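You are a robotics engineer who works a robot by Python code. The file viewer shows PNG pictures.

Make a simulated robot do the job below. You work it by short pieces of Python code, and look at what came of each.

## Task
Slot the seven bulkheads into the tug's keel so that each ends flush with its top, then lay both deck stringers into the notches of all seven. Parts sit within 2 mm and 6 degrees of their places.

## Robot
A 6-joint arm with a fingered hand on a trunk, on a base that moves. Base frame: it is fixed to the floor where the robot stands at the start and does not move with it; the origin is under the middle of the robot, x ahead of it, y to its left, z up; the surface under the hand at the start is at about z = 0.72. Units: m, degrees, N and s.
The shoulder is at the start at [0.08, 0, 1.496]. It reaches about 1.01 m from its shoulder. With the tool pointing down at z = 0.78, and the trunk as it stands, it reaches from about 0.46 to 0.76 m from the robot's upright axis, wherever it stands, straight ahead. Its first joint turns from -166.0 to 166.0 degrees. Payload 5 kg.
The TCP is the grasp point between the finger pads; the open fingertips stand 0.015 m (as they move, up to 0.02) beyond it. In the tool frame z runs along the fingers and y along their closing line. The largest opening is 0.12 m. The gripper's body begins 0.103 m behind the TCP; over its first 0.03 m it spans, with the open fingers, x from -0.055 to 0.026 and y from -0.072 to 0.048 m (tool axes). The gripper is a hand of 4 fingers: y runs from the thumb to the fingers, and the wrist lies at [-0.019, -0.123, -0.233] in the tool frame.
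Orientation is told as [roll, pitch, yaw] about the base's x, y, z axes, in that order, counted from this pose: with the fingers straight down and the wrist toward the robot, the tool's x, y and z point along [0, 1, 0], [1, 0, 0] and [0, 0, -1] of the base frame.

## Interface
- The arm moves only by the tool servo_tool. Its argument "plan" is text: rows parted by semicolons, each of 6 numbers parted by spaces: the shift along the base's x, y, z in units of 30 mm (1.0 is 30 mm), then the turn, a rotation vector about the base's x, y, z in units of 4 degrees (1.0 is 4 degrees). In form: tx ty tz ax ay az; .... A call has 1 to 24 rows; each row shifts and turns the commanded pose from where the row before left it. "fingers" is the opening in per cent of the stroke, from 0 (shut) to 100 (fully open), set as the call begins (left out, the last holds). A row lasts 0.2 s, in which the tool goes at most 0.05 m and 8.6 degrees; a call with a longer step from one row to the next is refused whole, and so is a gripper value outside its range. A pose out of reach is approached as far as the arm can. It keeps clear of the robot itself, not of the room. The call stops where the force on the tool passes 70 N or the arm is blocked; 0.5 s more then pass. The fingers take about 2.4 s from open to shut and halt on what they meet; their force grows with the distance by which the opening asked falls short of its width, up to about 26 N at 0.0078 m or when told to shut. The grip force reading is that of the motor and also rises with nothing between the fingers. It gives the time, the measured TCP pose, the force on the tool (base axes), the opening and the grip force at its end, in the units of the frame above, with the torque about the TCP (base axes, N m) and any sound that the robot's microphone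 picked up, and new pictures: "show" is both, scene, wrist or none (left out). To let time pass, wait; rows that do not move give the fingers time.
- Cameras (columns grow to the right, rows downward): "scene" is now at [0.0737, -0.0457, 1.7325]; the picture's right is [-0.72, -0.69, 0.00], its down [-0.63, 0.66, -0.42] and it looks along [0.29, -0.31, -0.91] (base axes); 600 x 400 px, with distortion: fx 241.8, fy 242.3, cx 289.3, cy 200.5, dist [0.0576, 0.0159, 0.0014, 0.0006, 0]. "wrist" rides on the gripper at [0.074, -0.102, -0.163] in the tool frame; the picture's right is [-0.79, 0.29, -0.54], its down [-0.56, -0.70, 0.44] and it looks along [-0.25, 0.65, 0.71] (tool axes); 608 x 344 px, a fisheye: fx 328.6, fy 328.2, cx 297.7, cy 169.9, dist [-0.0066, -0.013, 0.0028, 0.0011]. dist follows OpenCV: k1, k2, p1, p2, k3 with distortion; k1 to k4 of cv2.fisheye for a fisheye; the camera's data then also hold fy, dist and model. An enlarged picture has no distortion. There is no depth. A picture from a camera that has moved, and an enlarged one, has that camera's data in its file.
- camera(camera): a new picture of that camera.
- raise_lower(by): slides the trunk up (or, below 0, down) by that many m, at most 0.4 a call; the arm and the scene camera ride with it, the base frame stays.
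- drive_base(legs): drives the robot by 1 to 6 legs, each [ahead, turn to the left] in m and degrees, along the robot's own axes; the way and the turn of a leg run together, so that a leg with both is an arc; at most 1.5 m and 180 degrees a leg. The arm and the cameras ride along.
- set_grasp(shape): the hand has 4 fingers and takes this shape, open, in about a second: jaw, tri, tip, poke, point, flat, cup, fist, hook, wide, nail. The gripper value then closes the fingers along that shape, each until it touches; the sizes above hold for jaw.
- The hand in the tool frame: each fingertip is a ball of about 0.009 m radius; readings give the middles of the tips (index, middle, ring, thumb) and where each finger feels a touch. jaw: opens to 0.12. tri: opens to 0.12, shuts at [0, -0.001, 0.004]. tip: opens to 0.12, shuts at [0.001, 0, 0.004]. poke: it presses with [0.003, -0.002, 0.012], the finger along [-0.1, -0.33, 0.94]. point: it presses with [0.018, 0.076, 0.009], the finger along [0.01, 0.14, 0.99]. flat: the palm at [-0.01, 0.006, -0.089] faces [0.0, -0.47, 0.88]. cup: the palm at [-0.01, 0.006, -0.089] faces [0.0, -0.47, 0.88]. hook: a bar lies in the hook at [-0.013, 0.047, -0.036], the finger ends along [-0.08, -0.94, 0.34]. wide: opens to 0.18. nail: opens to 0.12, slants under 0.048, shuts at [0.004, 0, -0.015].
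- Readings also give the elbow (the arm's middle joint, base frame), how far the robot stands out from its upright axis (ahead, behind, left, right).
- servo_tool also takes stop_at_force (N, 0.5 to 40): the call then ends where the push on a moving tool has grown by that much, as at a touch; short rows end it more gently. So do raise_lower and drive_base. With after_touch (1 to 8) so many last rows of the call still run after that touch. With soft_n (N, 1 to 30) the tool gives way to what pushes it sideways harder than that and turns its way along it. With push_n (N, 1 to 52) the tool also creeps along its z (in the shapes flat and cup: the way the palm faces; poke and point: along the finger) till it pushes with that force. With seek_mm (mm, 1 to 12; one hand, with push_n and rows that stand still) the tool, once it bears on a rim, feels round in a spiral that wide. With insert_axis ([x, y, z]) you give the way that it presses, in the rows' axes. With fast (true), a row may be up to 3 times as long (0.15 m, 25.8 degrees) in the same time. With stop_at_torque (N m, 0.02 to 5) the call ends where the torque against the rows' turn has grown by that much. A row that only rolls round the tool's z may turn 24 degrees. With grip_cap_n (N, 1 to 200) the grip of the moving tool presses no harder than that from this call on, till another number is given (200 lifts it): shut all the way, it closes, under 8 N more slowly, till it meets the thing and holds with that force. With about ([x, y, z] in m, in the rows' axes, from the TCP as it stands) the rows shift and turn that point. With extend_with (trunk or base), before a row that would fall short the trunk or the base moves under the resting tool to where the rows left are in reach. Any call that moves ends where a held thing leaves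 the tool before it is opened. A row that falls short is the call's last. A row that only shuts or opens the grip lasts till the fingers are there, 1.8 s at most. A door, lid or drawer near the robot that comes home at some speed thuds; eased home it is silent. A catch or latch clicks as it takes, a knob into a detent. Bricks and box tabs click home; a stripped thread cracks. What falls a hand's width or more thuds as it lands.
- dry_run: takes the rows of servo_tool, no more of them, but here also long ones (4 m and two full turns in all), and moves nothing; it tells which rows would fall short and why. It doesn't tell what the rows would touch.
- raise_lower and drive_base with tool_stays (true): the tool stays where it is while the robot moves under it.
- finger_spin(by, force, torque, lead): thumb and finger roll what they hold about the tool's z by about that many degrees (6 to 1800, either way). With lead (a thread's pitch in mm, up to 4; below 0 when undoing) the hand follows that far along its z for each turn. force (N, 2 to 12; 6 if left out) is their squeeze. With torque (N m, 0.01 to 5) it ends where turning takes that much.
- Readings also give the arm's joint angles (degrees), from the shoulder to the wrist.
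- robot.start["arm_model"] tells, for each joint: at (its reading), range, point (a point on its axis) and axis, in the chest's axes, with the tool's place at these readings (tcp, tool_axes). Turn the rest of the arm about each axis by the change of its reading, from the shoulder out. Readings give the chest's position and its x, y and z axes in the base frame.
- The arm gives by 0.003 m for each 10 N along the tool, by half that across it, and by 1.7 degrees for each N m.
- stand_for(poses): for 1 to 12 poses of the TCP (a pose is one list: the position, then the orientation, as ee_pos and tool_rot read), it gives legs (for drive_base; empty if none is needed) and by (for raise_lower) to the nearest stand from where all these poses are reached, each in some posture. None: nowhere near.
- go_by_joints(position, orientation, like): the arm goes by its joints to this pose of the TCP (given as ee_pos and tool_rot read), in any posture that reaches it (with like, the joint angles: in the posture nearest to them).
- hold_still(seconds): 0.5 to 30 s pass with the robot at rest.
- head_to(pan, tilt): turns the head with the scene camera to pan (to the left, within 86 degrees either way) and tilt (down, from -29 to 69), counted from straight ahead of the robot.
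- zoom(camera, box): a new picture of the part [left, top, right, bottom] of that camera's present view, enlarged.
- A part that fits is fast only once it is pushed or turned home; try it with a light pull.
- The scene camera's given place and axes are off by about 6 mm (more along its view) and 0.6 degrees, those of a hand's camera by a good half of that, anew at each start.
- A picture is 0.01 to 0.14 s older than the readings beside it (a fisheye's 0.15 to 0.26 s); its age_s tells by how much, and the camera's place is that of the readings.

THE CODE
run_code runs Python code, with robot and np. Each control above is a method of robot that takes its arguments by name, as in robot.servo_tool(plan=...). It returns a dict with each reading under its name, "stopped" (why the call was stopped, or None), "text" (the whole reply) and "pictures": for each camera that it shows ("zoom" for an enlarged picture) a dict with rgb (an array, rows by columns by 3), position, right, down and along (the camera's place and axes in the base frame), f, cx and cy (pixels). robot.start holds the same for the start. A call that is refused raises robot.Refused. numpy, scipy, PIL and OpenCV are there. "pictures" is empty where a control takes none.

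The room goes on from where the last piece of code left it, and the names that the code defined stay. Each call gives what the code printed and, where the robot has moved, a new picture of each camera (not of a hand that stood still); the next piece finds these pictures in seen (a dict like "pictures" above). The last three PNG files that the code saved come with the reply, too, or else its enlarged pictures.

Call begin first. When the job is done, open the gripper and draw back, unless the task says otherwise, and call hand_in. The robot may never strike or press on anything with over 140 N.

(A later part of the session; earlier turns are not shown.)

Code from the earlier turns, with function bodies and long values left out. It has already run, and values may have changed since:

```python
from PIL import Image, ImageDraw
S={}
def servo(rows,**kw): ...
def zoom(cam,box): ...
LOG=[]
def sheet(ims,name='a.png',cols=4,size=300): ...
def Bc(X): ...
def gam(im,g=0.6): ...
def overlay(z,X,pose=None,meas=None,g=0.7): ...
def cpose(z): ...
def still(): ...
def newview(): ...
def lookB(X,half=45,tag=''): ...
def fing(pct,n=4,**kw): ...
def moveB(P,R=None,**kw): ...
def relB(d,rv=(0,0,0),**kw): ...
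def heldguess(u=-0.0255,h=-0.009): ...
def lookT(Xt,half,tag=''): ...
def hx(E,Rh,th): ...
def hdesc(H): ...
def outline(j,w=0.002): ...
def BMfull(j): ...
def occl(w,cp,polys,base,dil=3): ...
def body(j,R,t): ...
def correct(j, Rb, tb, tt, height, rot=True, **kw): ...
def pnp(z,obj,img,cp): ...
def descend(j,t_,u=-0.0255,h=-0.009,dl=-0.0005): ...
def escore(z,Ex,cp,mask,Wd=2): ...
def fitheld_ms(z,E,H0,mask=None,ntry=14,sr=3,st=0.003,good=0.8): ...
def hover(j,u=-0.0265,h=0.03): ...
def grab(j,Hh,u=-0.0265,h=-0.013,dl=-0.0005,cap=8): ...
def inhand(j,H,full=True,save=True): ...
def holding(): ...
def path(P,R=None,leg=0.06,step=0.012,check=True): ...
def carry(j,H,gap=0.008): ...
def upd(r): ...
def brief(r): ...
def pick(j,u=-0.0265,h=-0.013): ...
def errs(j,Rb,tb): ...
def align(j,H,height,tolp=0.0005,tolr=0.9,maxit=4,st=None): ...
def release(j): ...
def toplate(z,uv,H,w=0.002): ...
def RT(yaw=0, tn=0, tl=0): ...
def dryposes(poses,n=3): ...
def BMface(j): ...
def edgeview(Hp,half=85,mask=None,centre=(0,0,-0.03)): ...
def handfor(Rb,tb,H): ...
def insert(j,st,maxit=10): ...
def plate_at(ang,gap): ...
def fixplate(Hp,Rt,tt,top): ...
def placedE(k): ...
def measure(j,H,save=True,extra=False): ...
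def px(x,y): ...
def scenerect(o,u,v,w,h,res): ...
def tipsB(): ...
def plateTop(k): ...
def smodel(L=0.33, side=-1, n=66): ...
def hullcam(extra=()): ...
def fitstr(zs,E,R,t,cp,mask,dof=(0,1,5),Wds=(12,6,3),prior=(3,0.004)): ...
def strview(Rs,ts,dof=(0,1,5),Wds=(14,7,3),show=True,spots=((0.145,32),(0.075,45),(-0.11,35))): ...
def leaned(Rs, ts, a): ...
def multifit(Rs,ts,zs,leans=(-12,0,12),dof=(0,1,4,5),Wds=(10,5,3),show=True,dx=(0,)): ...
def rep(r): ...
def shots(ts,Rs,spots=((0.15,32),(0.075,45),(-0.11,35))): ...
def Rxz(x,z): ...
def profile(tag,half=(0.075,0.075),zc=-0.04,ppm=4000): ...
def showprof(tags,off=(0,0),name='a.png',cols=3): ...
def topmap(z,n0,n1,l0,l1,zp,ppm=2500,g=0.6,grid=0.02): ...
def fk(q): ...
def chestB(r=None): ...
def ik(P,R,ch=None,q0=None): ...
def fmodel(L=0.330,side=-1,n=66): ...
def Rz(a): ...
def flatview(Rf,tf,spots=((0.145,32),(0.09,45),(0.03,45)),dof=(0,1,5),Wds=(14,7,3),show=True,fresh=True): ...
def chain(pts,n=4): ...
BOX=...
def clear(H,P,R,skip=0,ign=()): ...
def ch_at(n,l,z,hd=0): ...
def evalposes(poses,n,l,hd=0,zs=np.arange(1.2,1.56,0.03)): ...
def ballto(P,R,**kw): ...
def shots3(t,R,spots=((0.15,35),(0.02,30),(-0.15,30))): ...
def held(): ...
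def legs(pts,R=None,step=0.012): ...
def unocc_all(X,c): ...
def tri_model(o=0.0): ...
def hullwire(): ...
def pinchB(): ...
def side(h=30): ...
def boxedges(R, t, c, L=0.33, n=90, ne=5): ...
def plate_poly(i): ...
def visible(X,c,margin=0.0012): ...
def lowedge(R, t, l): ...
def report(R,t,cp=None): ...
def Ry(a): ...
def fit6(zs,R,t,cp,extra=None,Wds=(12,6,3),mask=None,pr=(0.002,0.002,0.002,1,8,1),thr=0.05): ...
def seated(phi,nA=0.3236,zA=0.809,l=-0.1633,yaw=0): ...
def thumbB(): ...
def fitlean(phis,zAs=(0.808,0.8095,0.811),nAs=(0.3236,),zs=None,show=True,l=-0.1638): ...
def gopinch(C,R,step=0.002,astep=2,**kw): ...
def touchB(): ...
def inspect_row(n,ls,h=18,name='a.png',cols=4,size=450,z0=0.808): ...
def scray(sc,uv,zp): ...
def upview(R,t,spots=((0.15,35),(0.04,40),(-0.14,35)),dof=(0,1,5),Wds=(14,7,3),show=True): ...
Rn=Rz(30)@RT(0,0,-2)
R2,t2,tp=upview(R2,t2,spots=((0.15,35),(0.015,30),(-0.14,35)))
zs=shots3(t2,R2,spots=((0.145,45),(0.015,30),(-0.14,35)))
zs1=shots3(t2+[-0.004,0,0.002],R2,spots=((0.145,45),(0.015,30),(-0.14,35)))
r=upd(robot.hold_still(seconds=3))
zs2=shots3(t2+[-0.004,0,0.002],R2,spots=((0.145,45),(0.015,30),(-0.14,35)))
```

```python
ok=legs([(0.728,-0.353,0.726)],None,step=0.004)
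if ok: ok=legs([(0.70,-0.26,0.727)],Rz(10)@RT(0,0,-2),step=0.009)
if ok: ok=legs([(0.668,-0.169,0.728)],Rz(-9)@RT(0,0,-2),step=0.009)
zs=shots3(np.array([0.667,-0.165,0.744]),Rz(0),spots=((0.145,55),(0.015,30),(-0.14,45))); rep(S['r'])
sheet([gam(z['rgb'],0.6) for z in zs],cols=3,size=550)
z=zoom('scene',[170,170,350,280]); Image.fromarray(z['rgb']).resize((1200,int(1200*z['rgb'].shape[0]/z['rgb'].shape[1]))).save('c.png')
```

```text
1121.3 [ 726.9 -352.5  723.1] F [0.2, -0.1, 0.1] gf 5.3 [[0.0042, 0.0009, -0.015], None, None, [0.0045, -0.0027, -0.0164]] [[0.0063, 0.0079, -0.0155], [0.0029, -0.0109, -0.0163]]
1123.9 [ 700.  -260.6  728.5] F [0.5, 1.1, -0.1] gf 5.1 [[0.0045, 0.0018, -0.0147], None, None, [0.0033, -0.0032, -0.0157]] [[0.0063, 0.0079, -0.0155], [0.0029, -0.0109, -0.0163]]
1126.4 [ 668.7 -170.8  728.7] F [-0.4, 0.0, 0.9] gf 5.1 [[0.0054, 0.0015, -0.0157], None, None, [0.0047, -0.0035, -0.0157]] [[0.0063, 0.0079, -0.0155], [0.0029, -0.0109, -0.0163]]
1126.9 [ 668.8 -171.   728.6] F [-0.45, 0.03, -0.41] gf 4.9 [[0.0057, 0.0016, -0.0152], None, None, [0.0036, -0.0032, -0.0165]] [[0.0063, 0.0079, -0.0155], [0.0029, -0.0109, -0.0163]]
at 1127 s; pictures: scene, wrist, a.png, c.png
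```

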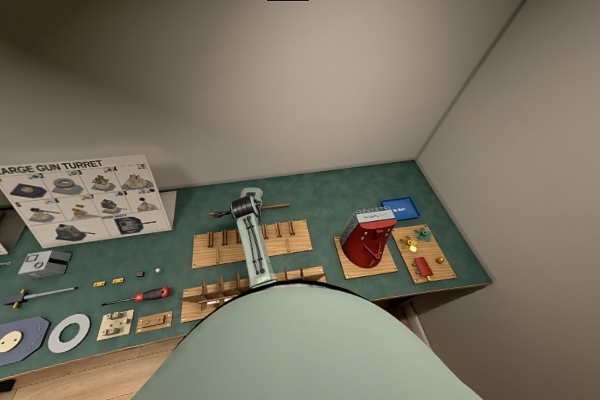

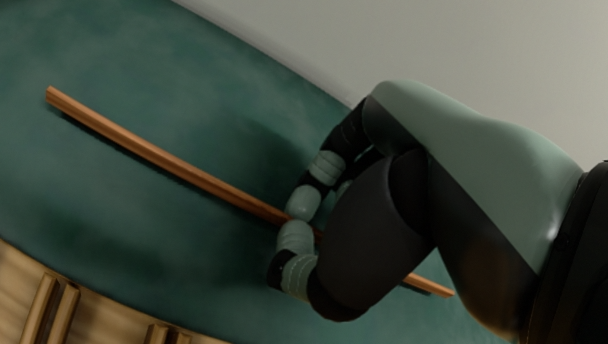

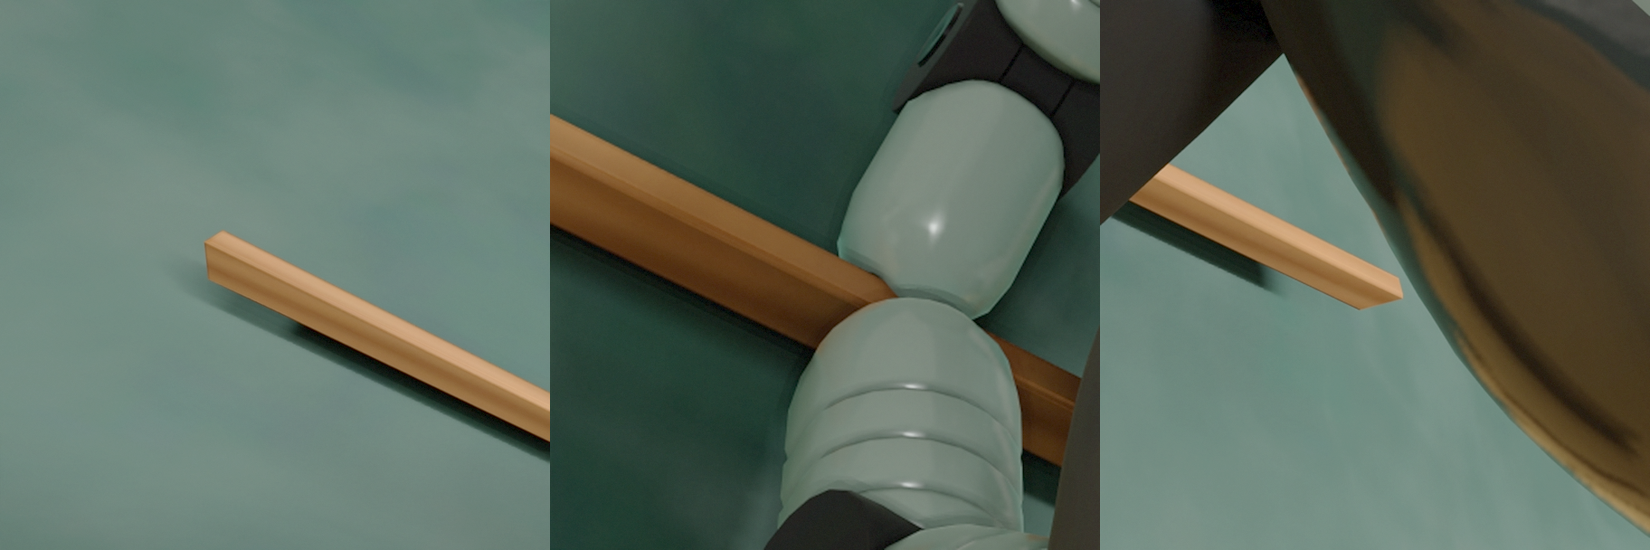

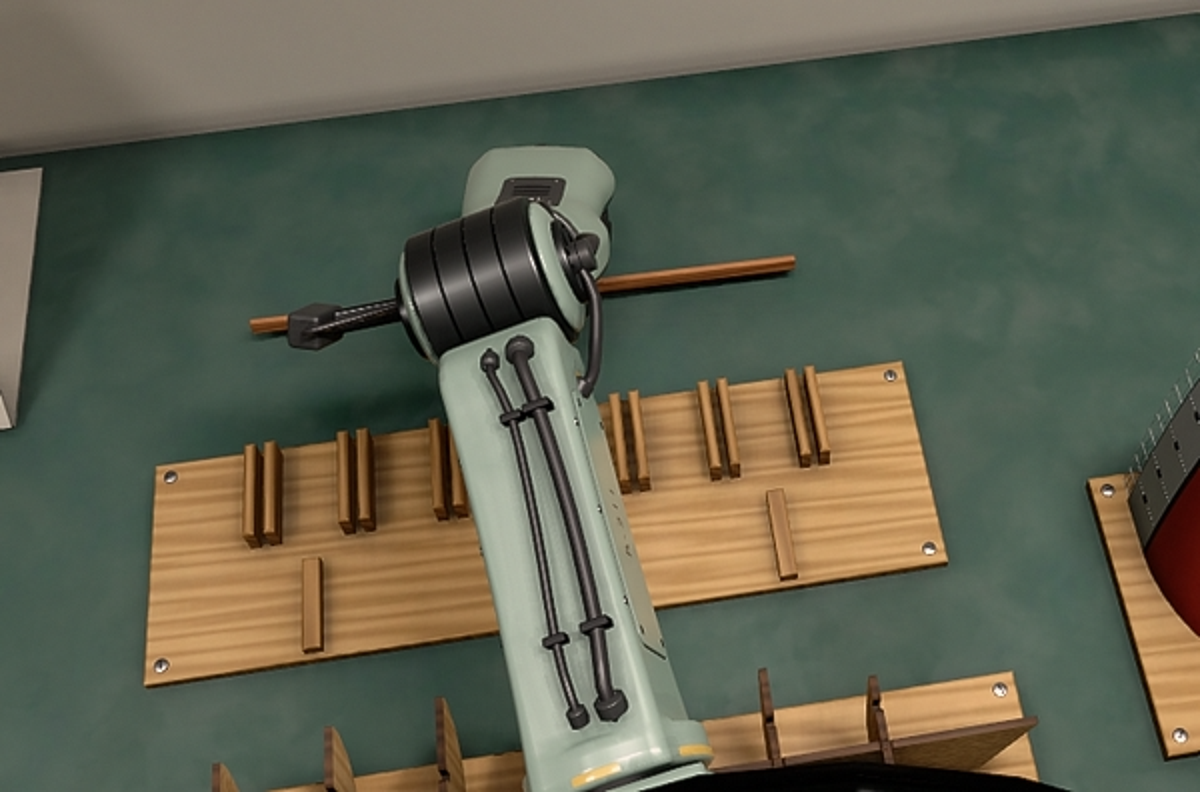

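```python
ok=legs([(0.665,-0.169,0.753),(0.573,-0.169,0.752)],Rz(-9)@RT(0,0,-2),step=0.009)
if ok: ok=legs([(0.573,-0.169,0.7445)],None,step=0.003)
zs=shots3(np.array([0.572,-0.165,0.758]),Rz(0),spots=((0.14,40),(0.04,40),(-0.14,35))); rep(S['r'])
sheet([gam(z['rgb'],0.6) for z in zs],cols=3,size=550)
z=zoom('scene',[180,195,330,275]); Image.fromarray(z['rgb']).resize((1200,int(1200*z['rgb'].shape[0]/z['rgb'].shape[1]))).save('c.png')
```

```text
1128.0 [ 664.4 -168.2  753.6] F [0.4, -0.6, 0.1] gf 5.1 [[0.0044, 0.0014, -0.0149], None, None, [0.004, -0.003, -0.0164]] [[0.0063, 0.0079, -0.0155], [0.0029, -0.0109, -0.0163]]
1130.5 [ 572.7 -170.5  751.4] F [-0.4, 0.2, 0.0] gf 4.9 [[0.0046, 0.0011, -0.0147], None, None, [0.0046, -0.0028, -0.0152]] [[0.0063, 0.0079, -0.0155], [0.0029, -0.0109, -0.0163]]
1131.5 [ 573.7 -168.4  746.2] F [-0.1, -0.9, 0.6] gf 5.3 [[0.0045, 0.0014, -0.0147], None, None, [0.004, -0.0032, -0.0156]] [[0.0063, 0.0079, -0.0155], [0.0029, -0.0109, -0.0163]]
1132.0 [ 573.6 -168.5  746.2] F [0.01, 0.12, -0.25] gf 4.6 [[0.0051, 0.0009, -0.0143], None, None, [0.0042, -0.0027, -0.0157]] [[0.0063, 0.0079, -0.0155], [0.0029, -0.0109, -0.0163]]
at 1132 s; pictures: scene, wrist, a.png, c.png
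```

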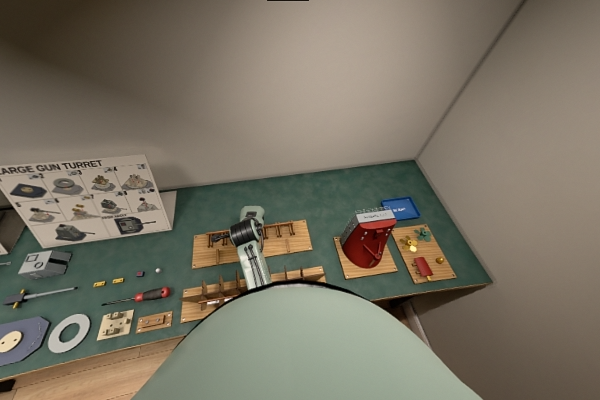

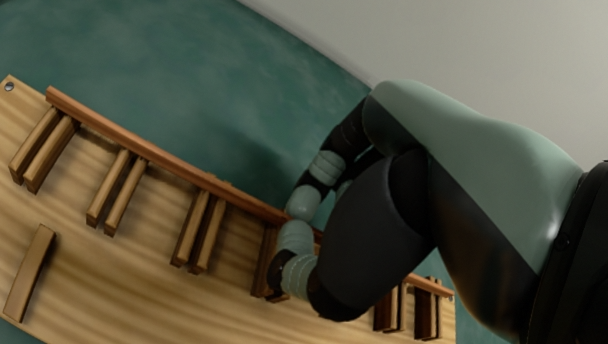

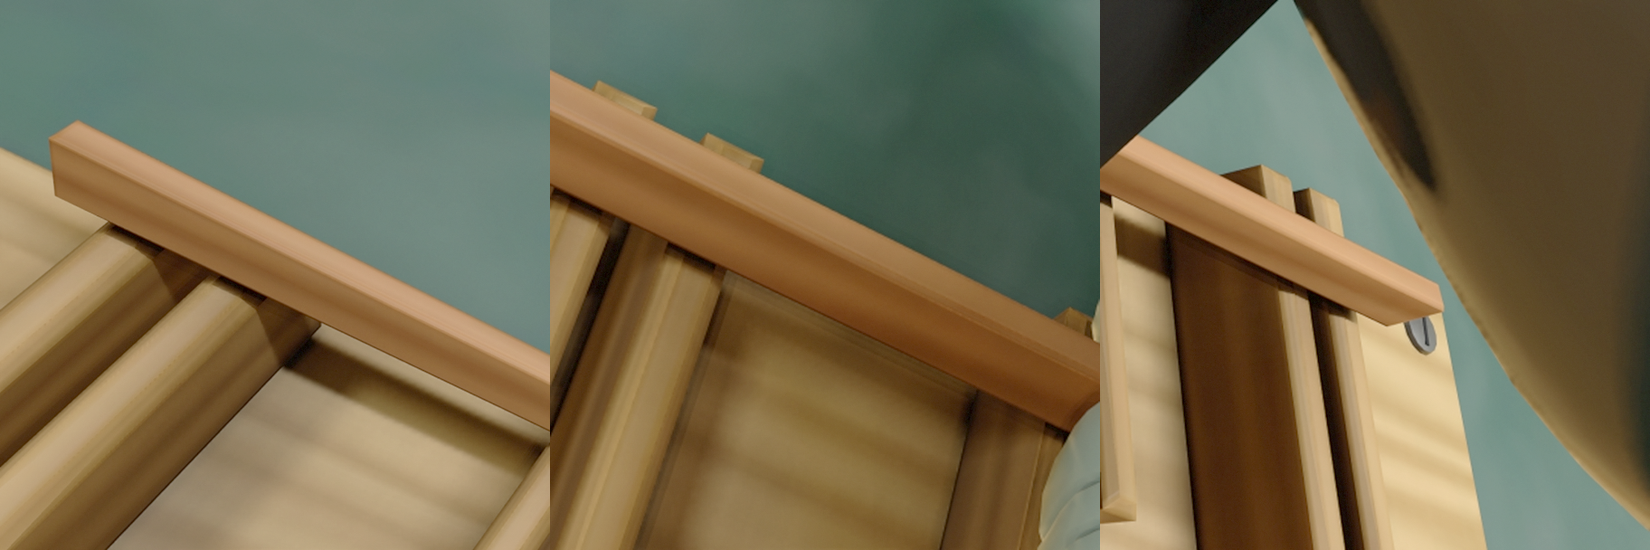

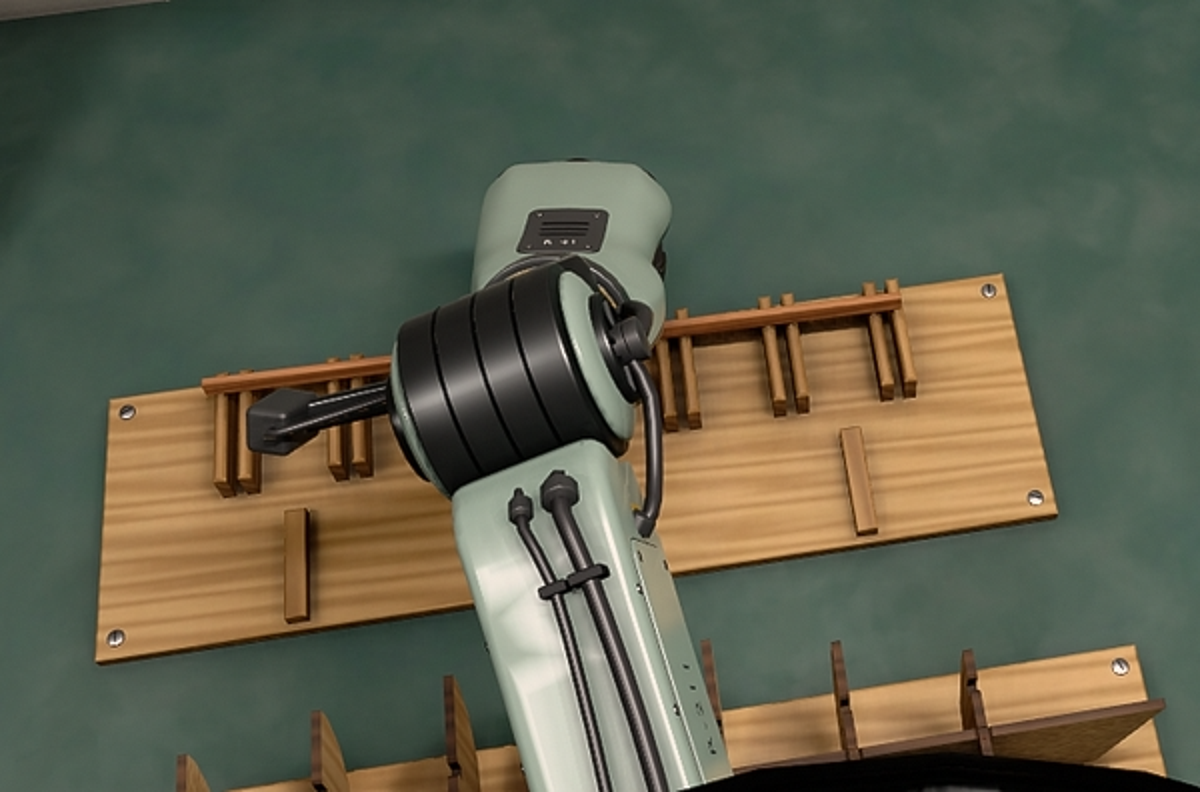

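```python
r=relB([-0.004,0,-0.002],(0,0,1.5),step=0.002,astep=1); rep(r)
r=relB([0,0,-0.007],step=0.001,stop_at_force=1.5); rep(r)
r=still(); rep(r)
zs1=shots3(np.array([0.568,-0.165,0.756]),Rz(0),spots=((0.14,40),(0.04,40),(-0.14,35))); rep(S['r'])
sheet([gam(z['rgb'],0.6) for z in zs1],cols=3,size=550)
```

```text
1132.9 [ 570.  -167.   742.2] F [-0.7, -0.5, -0.7] gf 4.7 [[0.0048, 0.0015, -0.0151], None, None, [0.0041, -0.0025, -0.0161]] [[0.0063, 0.0079, -0.0155], [0.0029, -0.0109, -0.0163]]
  !! 1134.2 stopped in row 4: the force on the tool changed by as much as was asked; the commanded pos {}
1134.2 [ 569.3 -167.7  741.2] F [0.0, -0.6, 0.8] gf 5.5 [[0.0051, 0.0012, -0.0149], None, None, [0.0039, -0.003, -0.0156]] [[0.0063, 0.0079, -0.0155], [0.0029, -0.0109, -0.0163]]
1134.7 [ 569.4 -167.5  741.2] F [-0.19, -0.21, 0.86] gf 5.5 [[0.0047, 0.0018, -0.0148], None, None, [0.0042, -0.0035, -0.0162]] [[0.0063, 0.0079, -0.0155], [0.0029, -0.0109, -0.0163]]
1135.2 [ 569.5 -167.5  741.3] F [0.07, -0.07, 0.1] gf 5.2 [[0.0052, 0.0011, -0.0151], None, None, [0.0042, -0.0029, -0.0159]] [[0.0063, 0.0079, -0.0155], [0.0029, -0.0109, -0.0163]]
at 1135 s; pictures: scene, wrist, a.png
```

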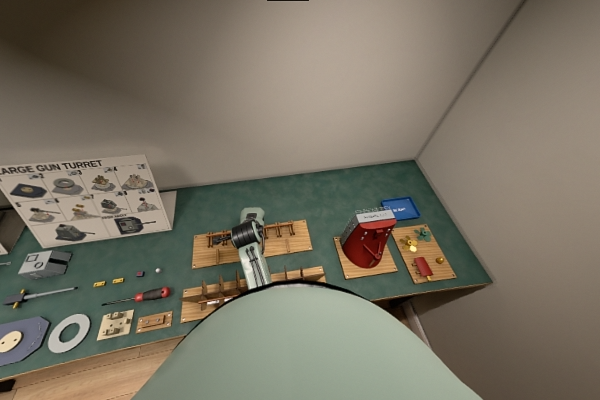

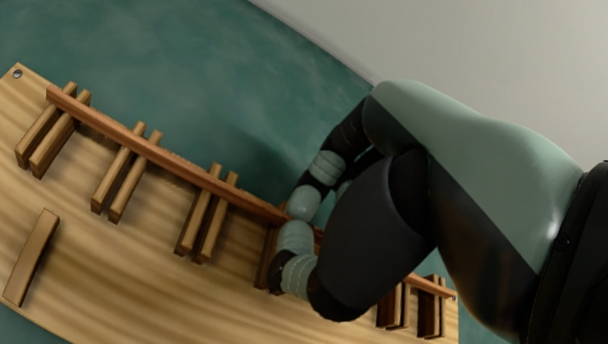

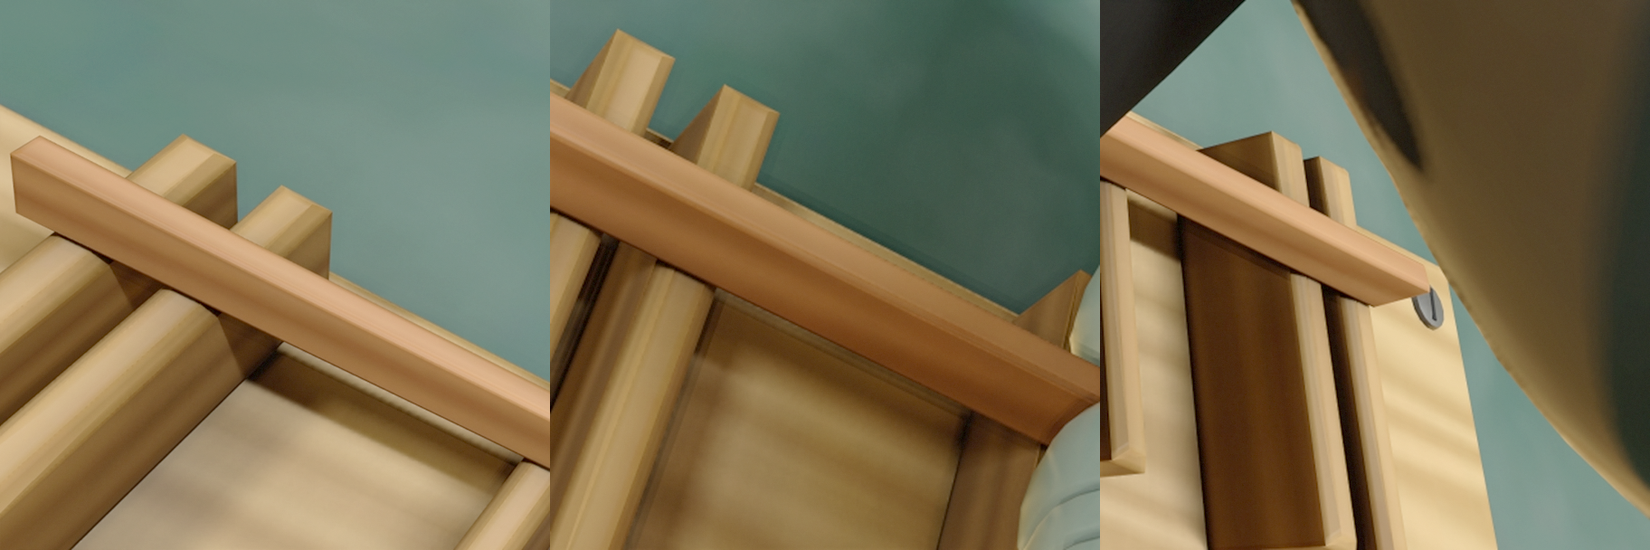

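```python
r=fing(5,n=4); rep(r)
r=fing(11,n=4); rep(r)
r=relB([0,0,0.015],step=0.003); r=relB([0,0,0.035],step=0.01)
R2,t2,tp=upview(Rz(0),np.array([0.568,-0.163,0.756]),spots=((0.14,40),(0.05,40),(-0.14,35)),Wds=(20,10,5,3))
```

```text
1136.7 [ 569.5 -167.6  741.3] F [-0.12, 0.36, 0.72] gf 0.2 [None, None, None, [0.0033, -0.0144, -0.0074]] [[0.0059, 0.0098, -0.0154], [0.0026, -0.0146, -0.0168]]
1138.0 [ 569.5 -167.6  742.8] F [-0.28, 0.25, 1.24] gf 0.1 [[0.0092, 0.0109, -0.0062], None, None, [0.0033, -0.0186, -0.0061]] [[0.0041, 0.0163, -0.0147], [0.0026, -0.0176, -0.0161]]
1141.0 (68, 0.67) t [ 567.1 -163.2  756. ] roll,pitch,yaw [ 0.   0.  -0.1] tips [[17.4, -1.5, 52.2], [-15.4, 2.6, 51.8]] F [-0.17, -0.35, -0.57] touch None
at 1141 s; pictures: scene, wrist, a.png
```

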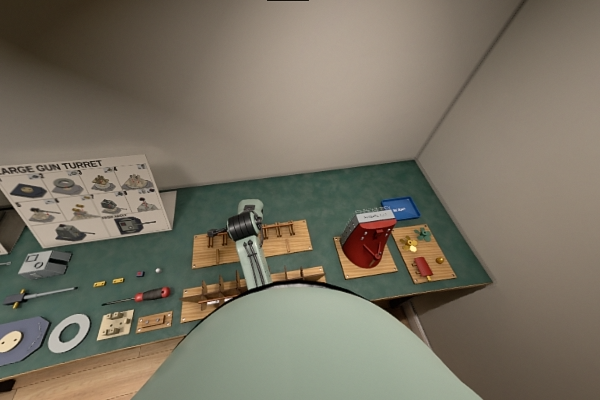

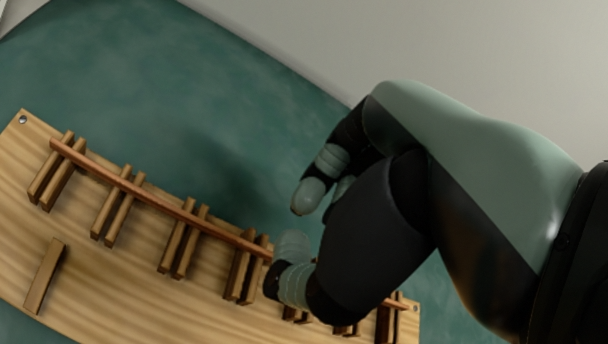

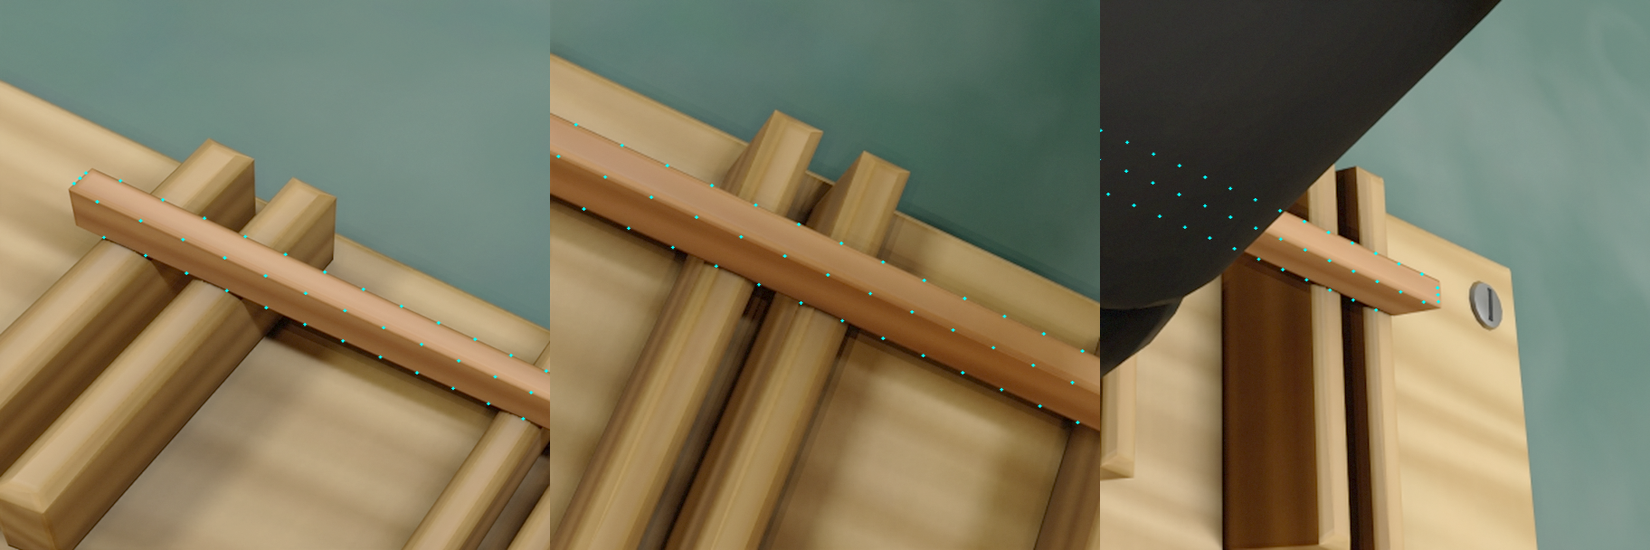

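```python
r=relB([0,0,0.05],step=0.015)
for n in (-0.06,-0.09,-0.12):
    print(n,'regrip',evalposes([((0.567,-0.137,0.757),RT(0)),((0.567,-0.137,0.84),RT(0))],n,-0.2,-10,zs=[1.42,1.46,1.5,1.54]))
    for z in (1.46,1.5,1.55):
        print('   ',z,[ik(P,R,ch_at(n,-0.2,z,-10),q0=[-10,15,0,70,0,-70,0])[:3] for P,R in (((0.367,-0.139,0.85),RT(0,0,35)),((0.367,-0.139,0.817),RT(0,0,45)),((0.364,-0.139,0.82),RT(0,0,5)))])
for th in (12,25,35,45):
    R=RT(0,0,th); c=np.array([0.3636+0.001+0.003*np.sin(np.radians(th)),-0.1393,0.8135]); BOX['str1']=(0.3216,0.3256,-0.33,0,0.80,0.811)
    print(th,[ (round(cc[0]*1000,1),cc[1:]) for cc in [clear(tri_model(o),c-R@np.array([0,0,0.0042]),R) for o in (-2,1)]])
```

```text
-0.06 regrip (np.float64(51.0), 1.46, [[-18, 8, 0, 76, -6, -48, 10], [-18, 7, 0, 92, -5, -62, 9]])
    1.46 [(array([ -18.,    1.,    0.,  105.,   -0., -104.,    8.]), 0.0, 11), (array([ -17.,    7.,    0.,   91.,    1., -106.,    8.]), 0.0, 9), (array([-23., -19.,   0., 115.,  -7., -65.,  14.]), 0.0, 32)]
    1.5 [(array([-18.,   1.,   0.,  99.,  -0., -98.,   8.]), 0.0, 17), (array([-17.,   7.,   0.,  84.,   1., -99.,   8.]), 0.0, 16), (array([-23., -18.,   0., 108.,  -8., -59.,  15.]), 0.0, 39)]
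    1.55 [(array([-18.,   1.,   0.,  90.,  -0., -89.,   8.]), 0.0, 26), (array([-17.,   8.,   0.,  74.,   1., -90.,   7.]), 0.0, 25), (array([-23., -17.,   0.,  99.,  -9., -51.,  16.]), 0.0, 48)]
-0.09 regrip (48, 1.42, [[-17, 11, 0, 78, -5, -53, 9], [-17, 12, 0, 92, -5, -67, 8]])
    1.46 [(array([ -18.,    5.,    0.,  100.,   -0., -103.,    8.]), 0.0, 12), (array([ -17.,   11.,    0.,   85.,    1., -104.,    7.]), 0.0, 11), (array([-21., -14.,   0., 112.,  -7., -66.,  12.]), 0.0, 35)]
    1.5 [(array([-18.,   5.,   0.,  94.,  -0., -97.,   8.]), 0.0, 18), (array([-17.,  12.,   0.,  78.,   1., -98.,   7.]), 0.0, 17), (array([-21., -14.,   0., 105.,  -7., -60.,  13.]), 0.0, 42)]
    1.55 [(array([-18.,   5.,   0.,  85.,  -0., -88.,   8.]), 0.0, 27), (array([-17.,  13.,   0.,  67.,   1., -89.,   7.]), 0.0, 26), (array([-21., -13.,   0.,  96.,  -8., -51.,  15.]), 0.0, 51)]
-0.12 regrip (np.float64(47.0), 1.42, [[-17, 16, 0, 72, -5, -51, 9], [-17, 16, 0, 86, -4, -65, 7]])
    1.46 [(array([ -17.,   10.,    0.,   95.,   -0., -102.,    7.]), 0.0, 13), (array([ -17.,   16.,    0.,   79.,    1., -103.,    7.]), 0.0, 12), (array([-20., -10.,   0., 108.,  -6., -67.,  11.]), 0.0, 39)]
    1.5 [(array([-17.,   9.,   0.,  89.,  -0., -96.,   7.]), 0.0, 19), (array([-17.,  16.,   0.,  72.,   1., -96.,   7.]), 0.0, 19), (array([-20., -10.,   0., 102.,  -6., -60.,  12.]), 0.0, 45)]
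    1.55 [(array([-17.,   9.,   0.,  80.,  -0., -87.,   7.]), 0.0, 28), (array([-17.,  18.,   0.,  60.,   1., -86.,   6.]), 0.0, 29), (array([-20.,  -9.,   0.,  92.,  -7., -52.,  13.]), 0.0, 55)]
12 [(np.float64(0.7), ('keel', 36)), (np.float64(-1.1), ('keel', 36))]
25 [(np.float64(2.0), ('b3', 15)), (np.float64(2.0), ('b3', 15))]
35 [(np.float64(2.0), ('b3', 15)), (np.float64(2.0), ('b3', 15))]
45 [(np.float64(2.0), ('b3', 15)), (np.float64(2.0), ('b3', 15))]
at 1142 s; pictures: scene, wrist
```

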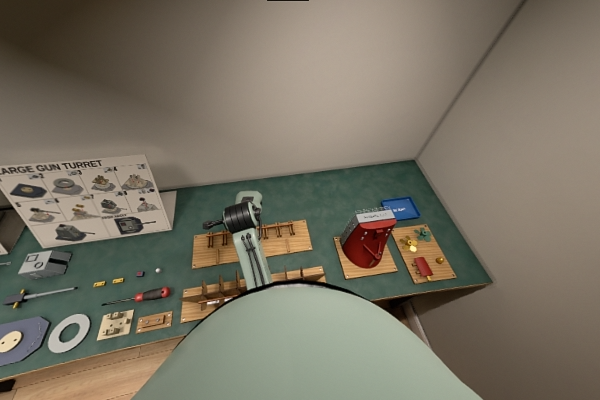

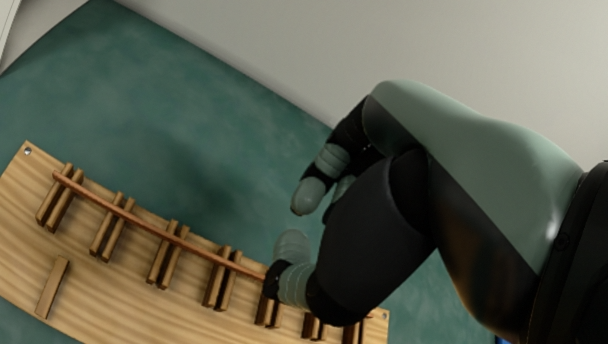

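```python
r=upd(robot.raise_lower(by=0.12)); print(brief(r),r['chest position'])
r=upd(robot.drive_base(legs=[[-0.13,0]])); print(brief(r),r['robot x, y, heading'],chestB()[0])
r=upd(robot.set_grasp(shape='tri')); r=fing(11,n=12,grip_cap_n=6); rep(r)
r=moveB((0.568,-0.138,0.82),RT(0),step=0.02,astep=4); print(brief(r),r['joint angles'])
R2,t2,tp=upview(R2,t2,spots=((0.14,40),(0.06,40),(-0.14,35)),Wds=(24,12,6,3)); V1=(LOG[-3:],cpose(S['w']))
print(dryposes([((0.568,-0.138,0.757),RT(0)),((0.53,-0.138,0.86),RT(0)),((0.368,-0.139,0.85),RT(0,0,30)),((0.366,-0.139,0.817),RT(0,0,30)),((0.364,-0.139,0.818),RT(0,0,8))],n=4))
```

```text
t=1144.3 B=[ 568.7 -167.3  959.6] rot=[0.0, -1.8, -17.6] F=[-0.4, 0.1, -0.9] M=[0.01, -0.01, 0.0] w=0.0141 gf=0.0 [-0.0213, -0.2198, 1.4678]
t=1146.0 B=[ 439.7 -145.6  962.2] rot=[0.0, -1.9, -17.6] F=[-1.1, 0.6, -0.4] M=[0.03, -0.04, 0.0] w=0.0141 gf=0.0 [-0.144, -0.1789, -19.6] [-0.1154 -0.1981  1.4677]
1151.6 [ 441.2 -145.8  961.2] F [-0.02, 0.07, -0.08] gf 0.0 None [[0.0112, 0.0148, 0.0044], [-0.001, -0.0163, 0.0038]]
t=1154.1 B=[ 566.7 -138.3  820.1] rot=[-0.1, 0.0, -10.0] F=[-1.0, 0.6, 0.7] M=[-0.02, 0.03, 0.0] w=0.0125 gf=0.0 [-16.1, 14.6, 0.0, 76.9, -4.8, -54.9, 8.1]
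1154.6 (107, 0.7) t [ 567.2 -162.5  756. ] roll,pitch,yaw [ 0.   0.  -0.1] tips [[13.3, 36.7, 59.7], [-17.8, 24.6, 60.3]] F [0.06, -0.47, -0.05] touch None
every row is in reach
at 1155 s; pictures: scene, wrist, a.png
```

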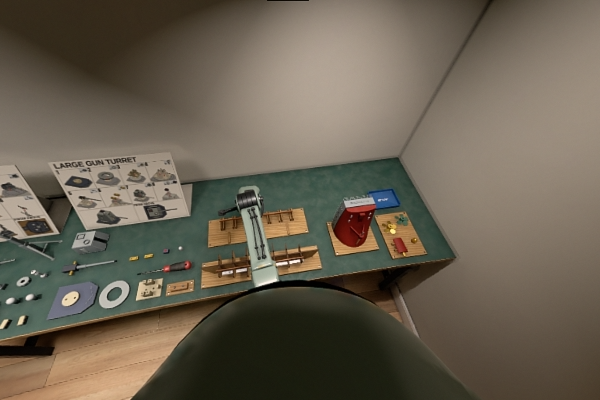

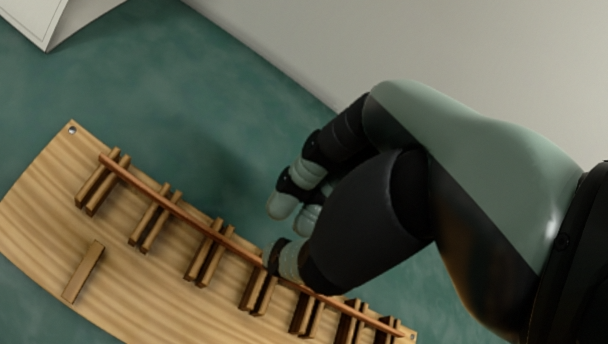

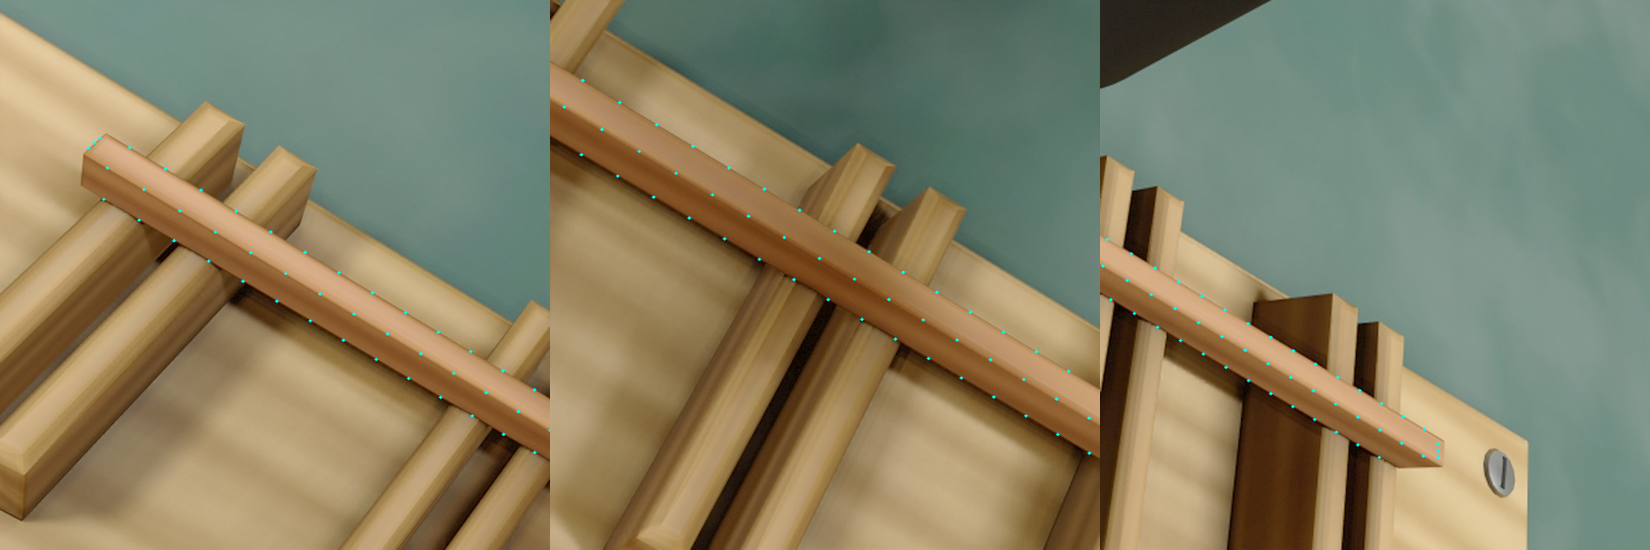

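```python
t2[2]=0.7573
r=moveB((0.568,-0.138,0.785),RT(0),step=0.01)
R2,t2,tp=upview(R2,t2,spots=((0.14,40),(0.06,40),(-0.14,35)),Wds=(12,6,3),dof=(0,1,2,5))
im1=topmap(V1[0][1],0.54,0.60,-0.14,-0.08,0.7485,ppm=8000,grid=0.005) if False else None
z=lookB((0.565,-0.125,0.7485),60); Image.fromarray(topmap(z,0.53,0.60,-0.18,-0.08,0.7485,ppm=10000,grid=0.005)).save('b.png')
```

```text
1156.3 (99, 0.62) t [ 567.2 -163.5  757.3] roll,pitch,yaw [ 0.   0.  -0.2] tips [[17.6, 38.0, 24.1], [-13.4, 25.5, 24.8]] F [-0.16, 0.07, -0.11] touch None
at 1156 s; pictures: scene, wrist, a.png, b.png
```

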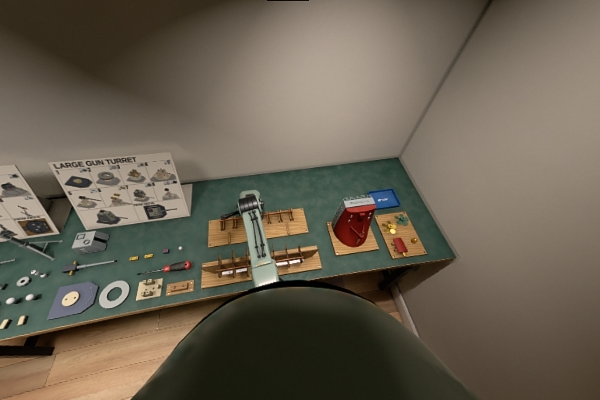

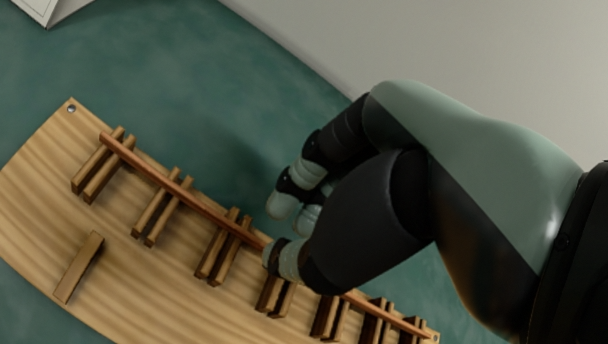

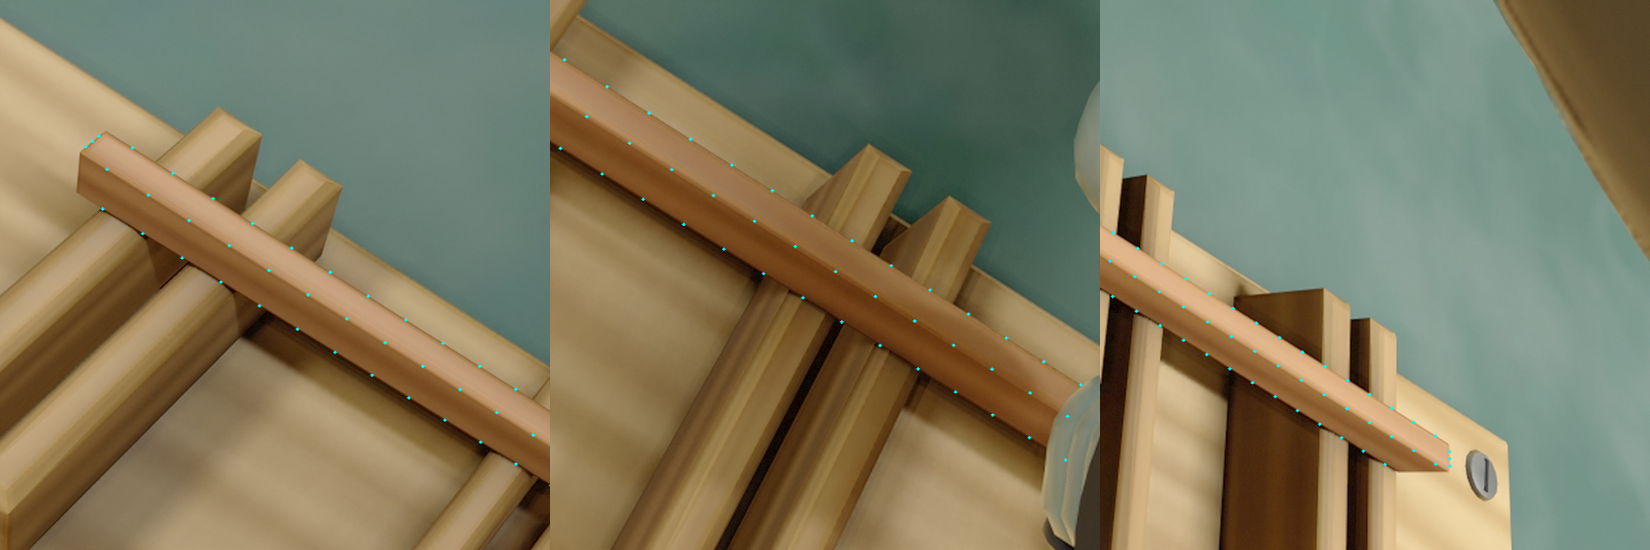

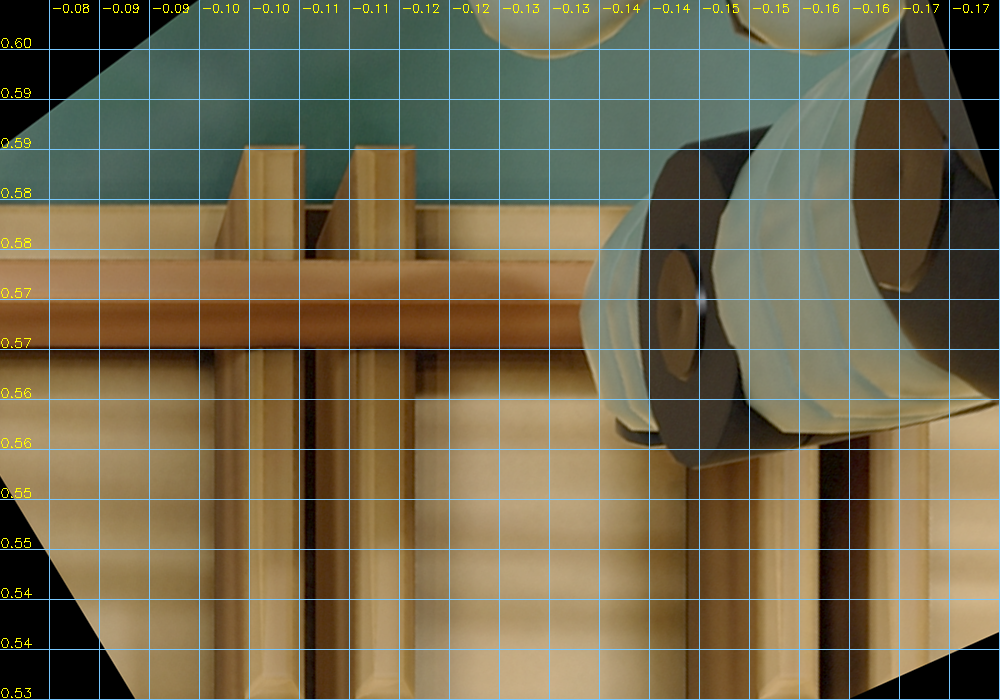

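```python
def pin_s(R,t): return (pinchB()-t)@R
m=pin_s(R2,t2); print(m*1000)
r=relB(np.array([0,0.0252,0.006])-m,step=0.004,stop_at_force=3)
R2,t2,tp=upview(R2,t2,spots=((0.14,40),(0.06,40),(-0.14,35)),Wds=(12,6,3),dof=(0,1,5),show=False)
m=pin_s(R2,t2); print(m*1000)
r=relB(np.array([0,0.0252,-0.0028])-m,step=0.002,stop_at_force=2.5)
R2,t2,tp=upview(R2,t2,spots=((0.14,40),(0.04,35),(-0.14,35)),Wds=(12,6,3),dof=(0,1,5))
m=pin_s(R2,t2); print(m*1000,S['r']['fingertips'])
```

```text
[ 2.2208 26.3103 24.2734]
1158.2 (83, 0.53) t [ 566.6 -164.   757.3] roll,pitch,yaw [ 0.   0.  -0.2] tips [[14.8, 37.4, 5.2], [-16.2, 25.0, 5.8]] F [-0.12, -0.25, -0.34] touch None
[-0.594  25.7848  5.3315]
1160.2 (69, 0.53) t [ 566.9 -163.6  757.3] roll,pitch,yaw [ 0.   0.  -0.2] tips [[16.2, 36.1, -3.0], [-15.9, 24.0, -2.9]] F [-0.22, -0.83, -0.35] touch [[0.017, 0.0186, 0.0116], None, None, None]
[ 0.0232 24.6983 -3.2964] [[0.0109, 0.0159, 0.0038], [-0.0105, 0.0151, 0.0051], [-0.0336, -0.0086, -0.066], [-0.001, -0.0163, 0.0038]]
at 1160 s; pictures: scene, wrist, a.png
```

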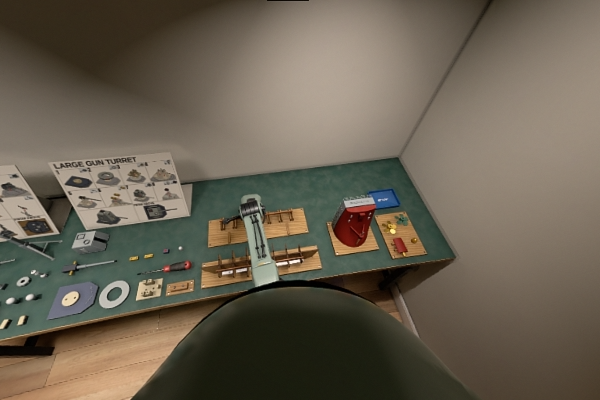

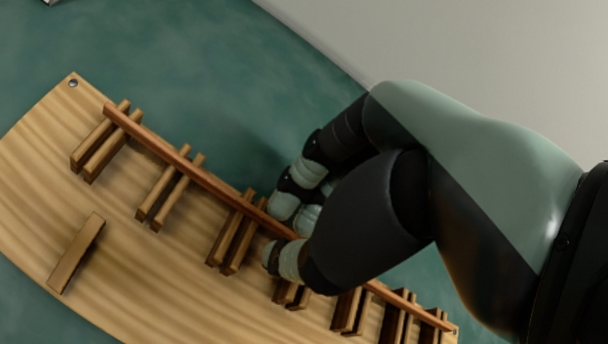

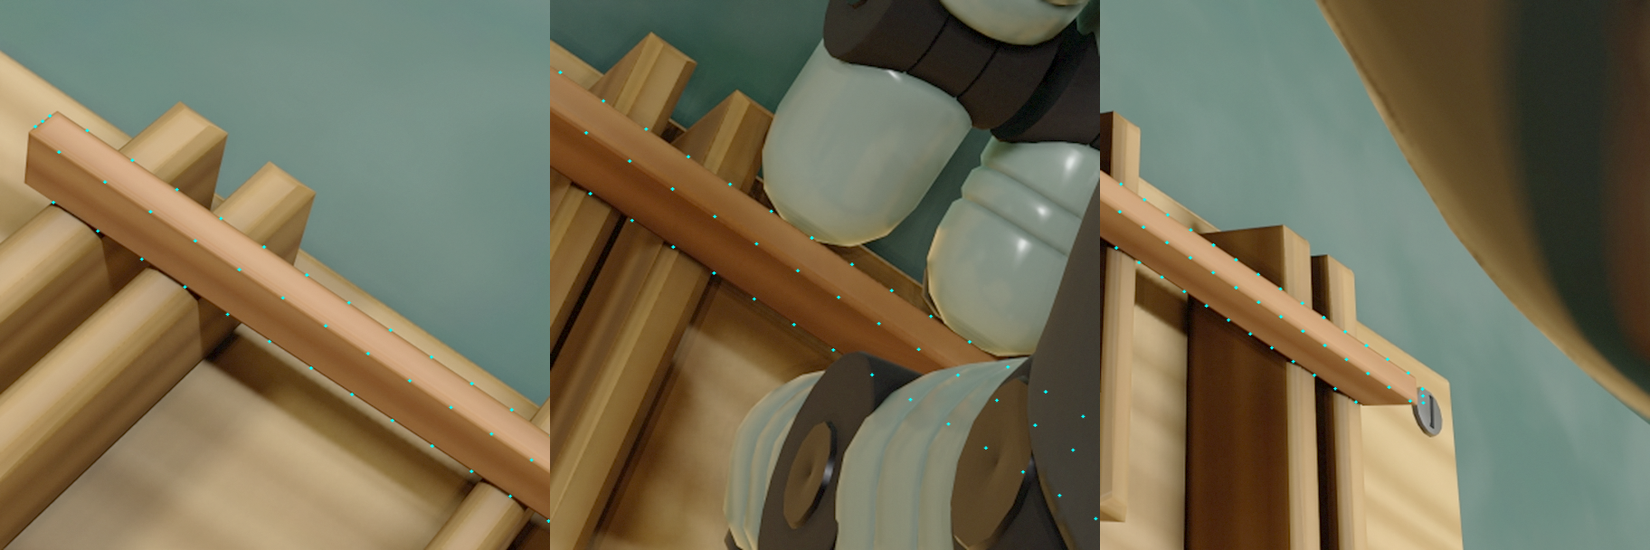

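```python
r=fing(0,n=8,grip_cap_n=6); rep(r); print(r['fingertips'])
r=relB([0,0,0.006],step=0.002); rep(r)
def heldfit(R,t,spots=((0.145,35),(0.05,40),(-0.145,32)),show=True,Wds=(20,10,5,3),fresh=True):
    # pose of the held stringer: edges + the three fingertips on its faces
    if fresh: newview()
    cp=cpose(S['w']); zs=[lookB(t+R[:,1]*a,h) for a,h in spots]; tips=tipsB()[[0,1,3]]
    def extra(Rr,t_):
        p=(tips-t_)@Rr; c=(p[0]+p[1])/4+p[2]/2
        return np.array([c[0]/0.0002,(c[2]-GZ)/0.0005,((p[0,2]+p[1,2])/2-p[2,2])/0.0008])
    (R,t),E,q=fit6(zs,R,t,cp,extra=extra,Wds=Wds,pr=(0.004,0.003,0.004,3,6,4),thr=0.04)
    print(S['r']['clock'],q); report(R,t)
    if show: sheet([overlay(z,hx(E,R,t)[:,:3],cp,g=0.6) for z in zs],cols=3,size=550)
    return R,t
GZ=-0.0032
Rh,th=heldfit(R2,t2+[0,0,0.006]); rep(S['r'])
```

```text
1162.5 [ 568.5 -140.5  758.3] F [-0.43, -1.82, 0.41] gf 5.7 [[0.014, 0.0075, 0.0081], [-0.0093, 0.0006, 0.0045], None, [-0.0001, -0.0027, 0.0042]] [[0.0109, 0.0087, 0.0048], [0.0, -0.0101, 0.0043]]
[[0.0109, 0.0087, 0.0048], [-0.0106, 0.0078, 0.0053], [-0.0326, -0.0058, -0.0763], [0.0, -0.0101, 0.0043]]
1163.5 [ 569.4 -140.1  764.8] F [-0.1, -0.3, -0.1] gf 4.9 [[0.0122, 0.0021, 0.0041], [-0.0105, 0.0017, 0.0044], None, [-0.0002, -0.0029, 0.004]] [[0.0109, 0.0087, 0.0048], [0.0003, -0.0111, 0.0045]]
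1164.0 (16, 19, 0.62)
 roll,pitch,yaw [ 3.87 -0.11 -0.4 ] top [ 567.4 -163.1  763.8] low edge at 0,3,6: [[569.8, 754.4], [568.8, 754.7], [567.7, 755.0]] 
 tips(i,m,t) [[10.3, 36.0, -3.2], [8.6, 13.7, -3.9], [-9.6, 23.9, -3.6]]
1164.0 [ 569.3 -140.4  764.7] F [-0.21, -0.01, -0.4] gf 4.0 [[0.011, 0.0012, 0.0042], [-0.0112, 0.0013, 0.0052], None, [0.0008, -0.0019, 0.0041]] [[0.0117, 0.0098, 0.0048], [-0.0002, -0.0102, 0.0039]]
at 1164 s; pictures: scene, wrist, a.png
```

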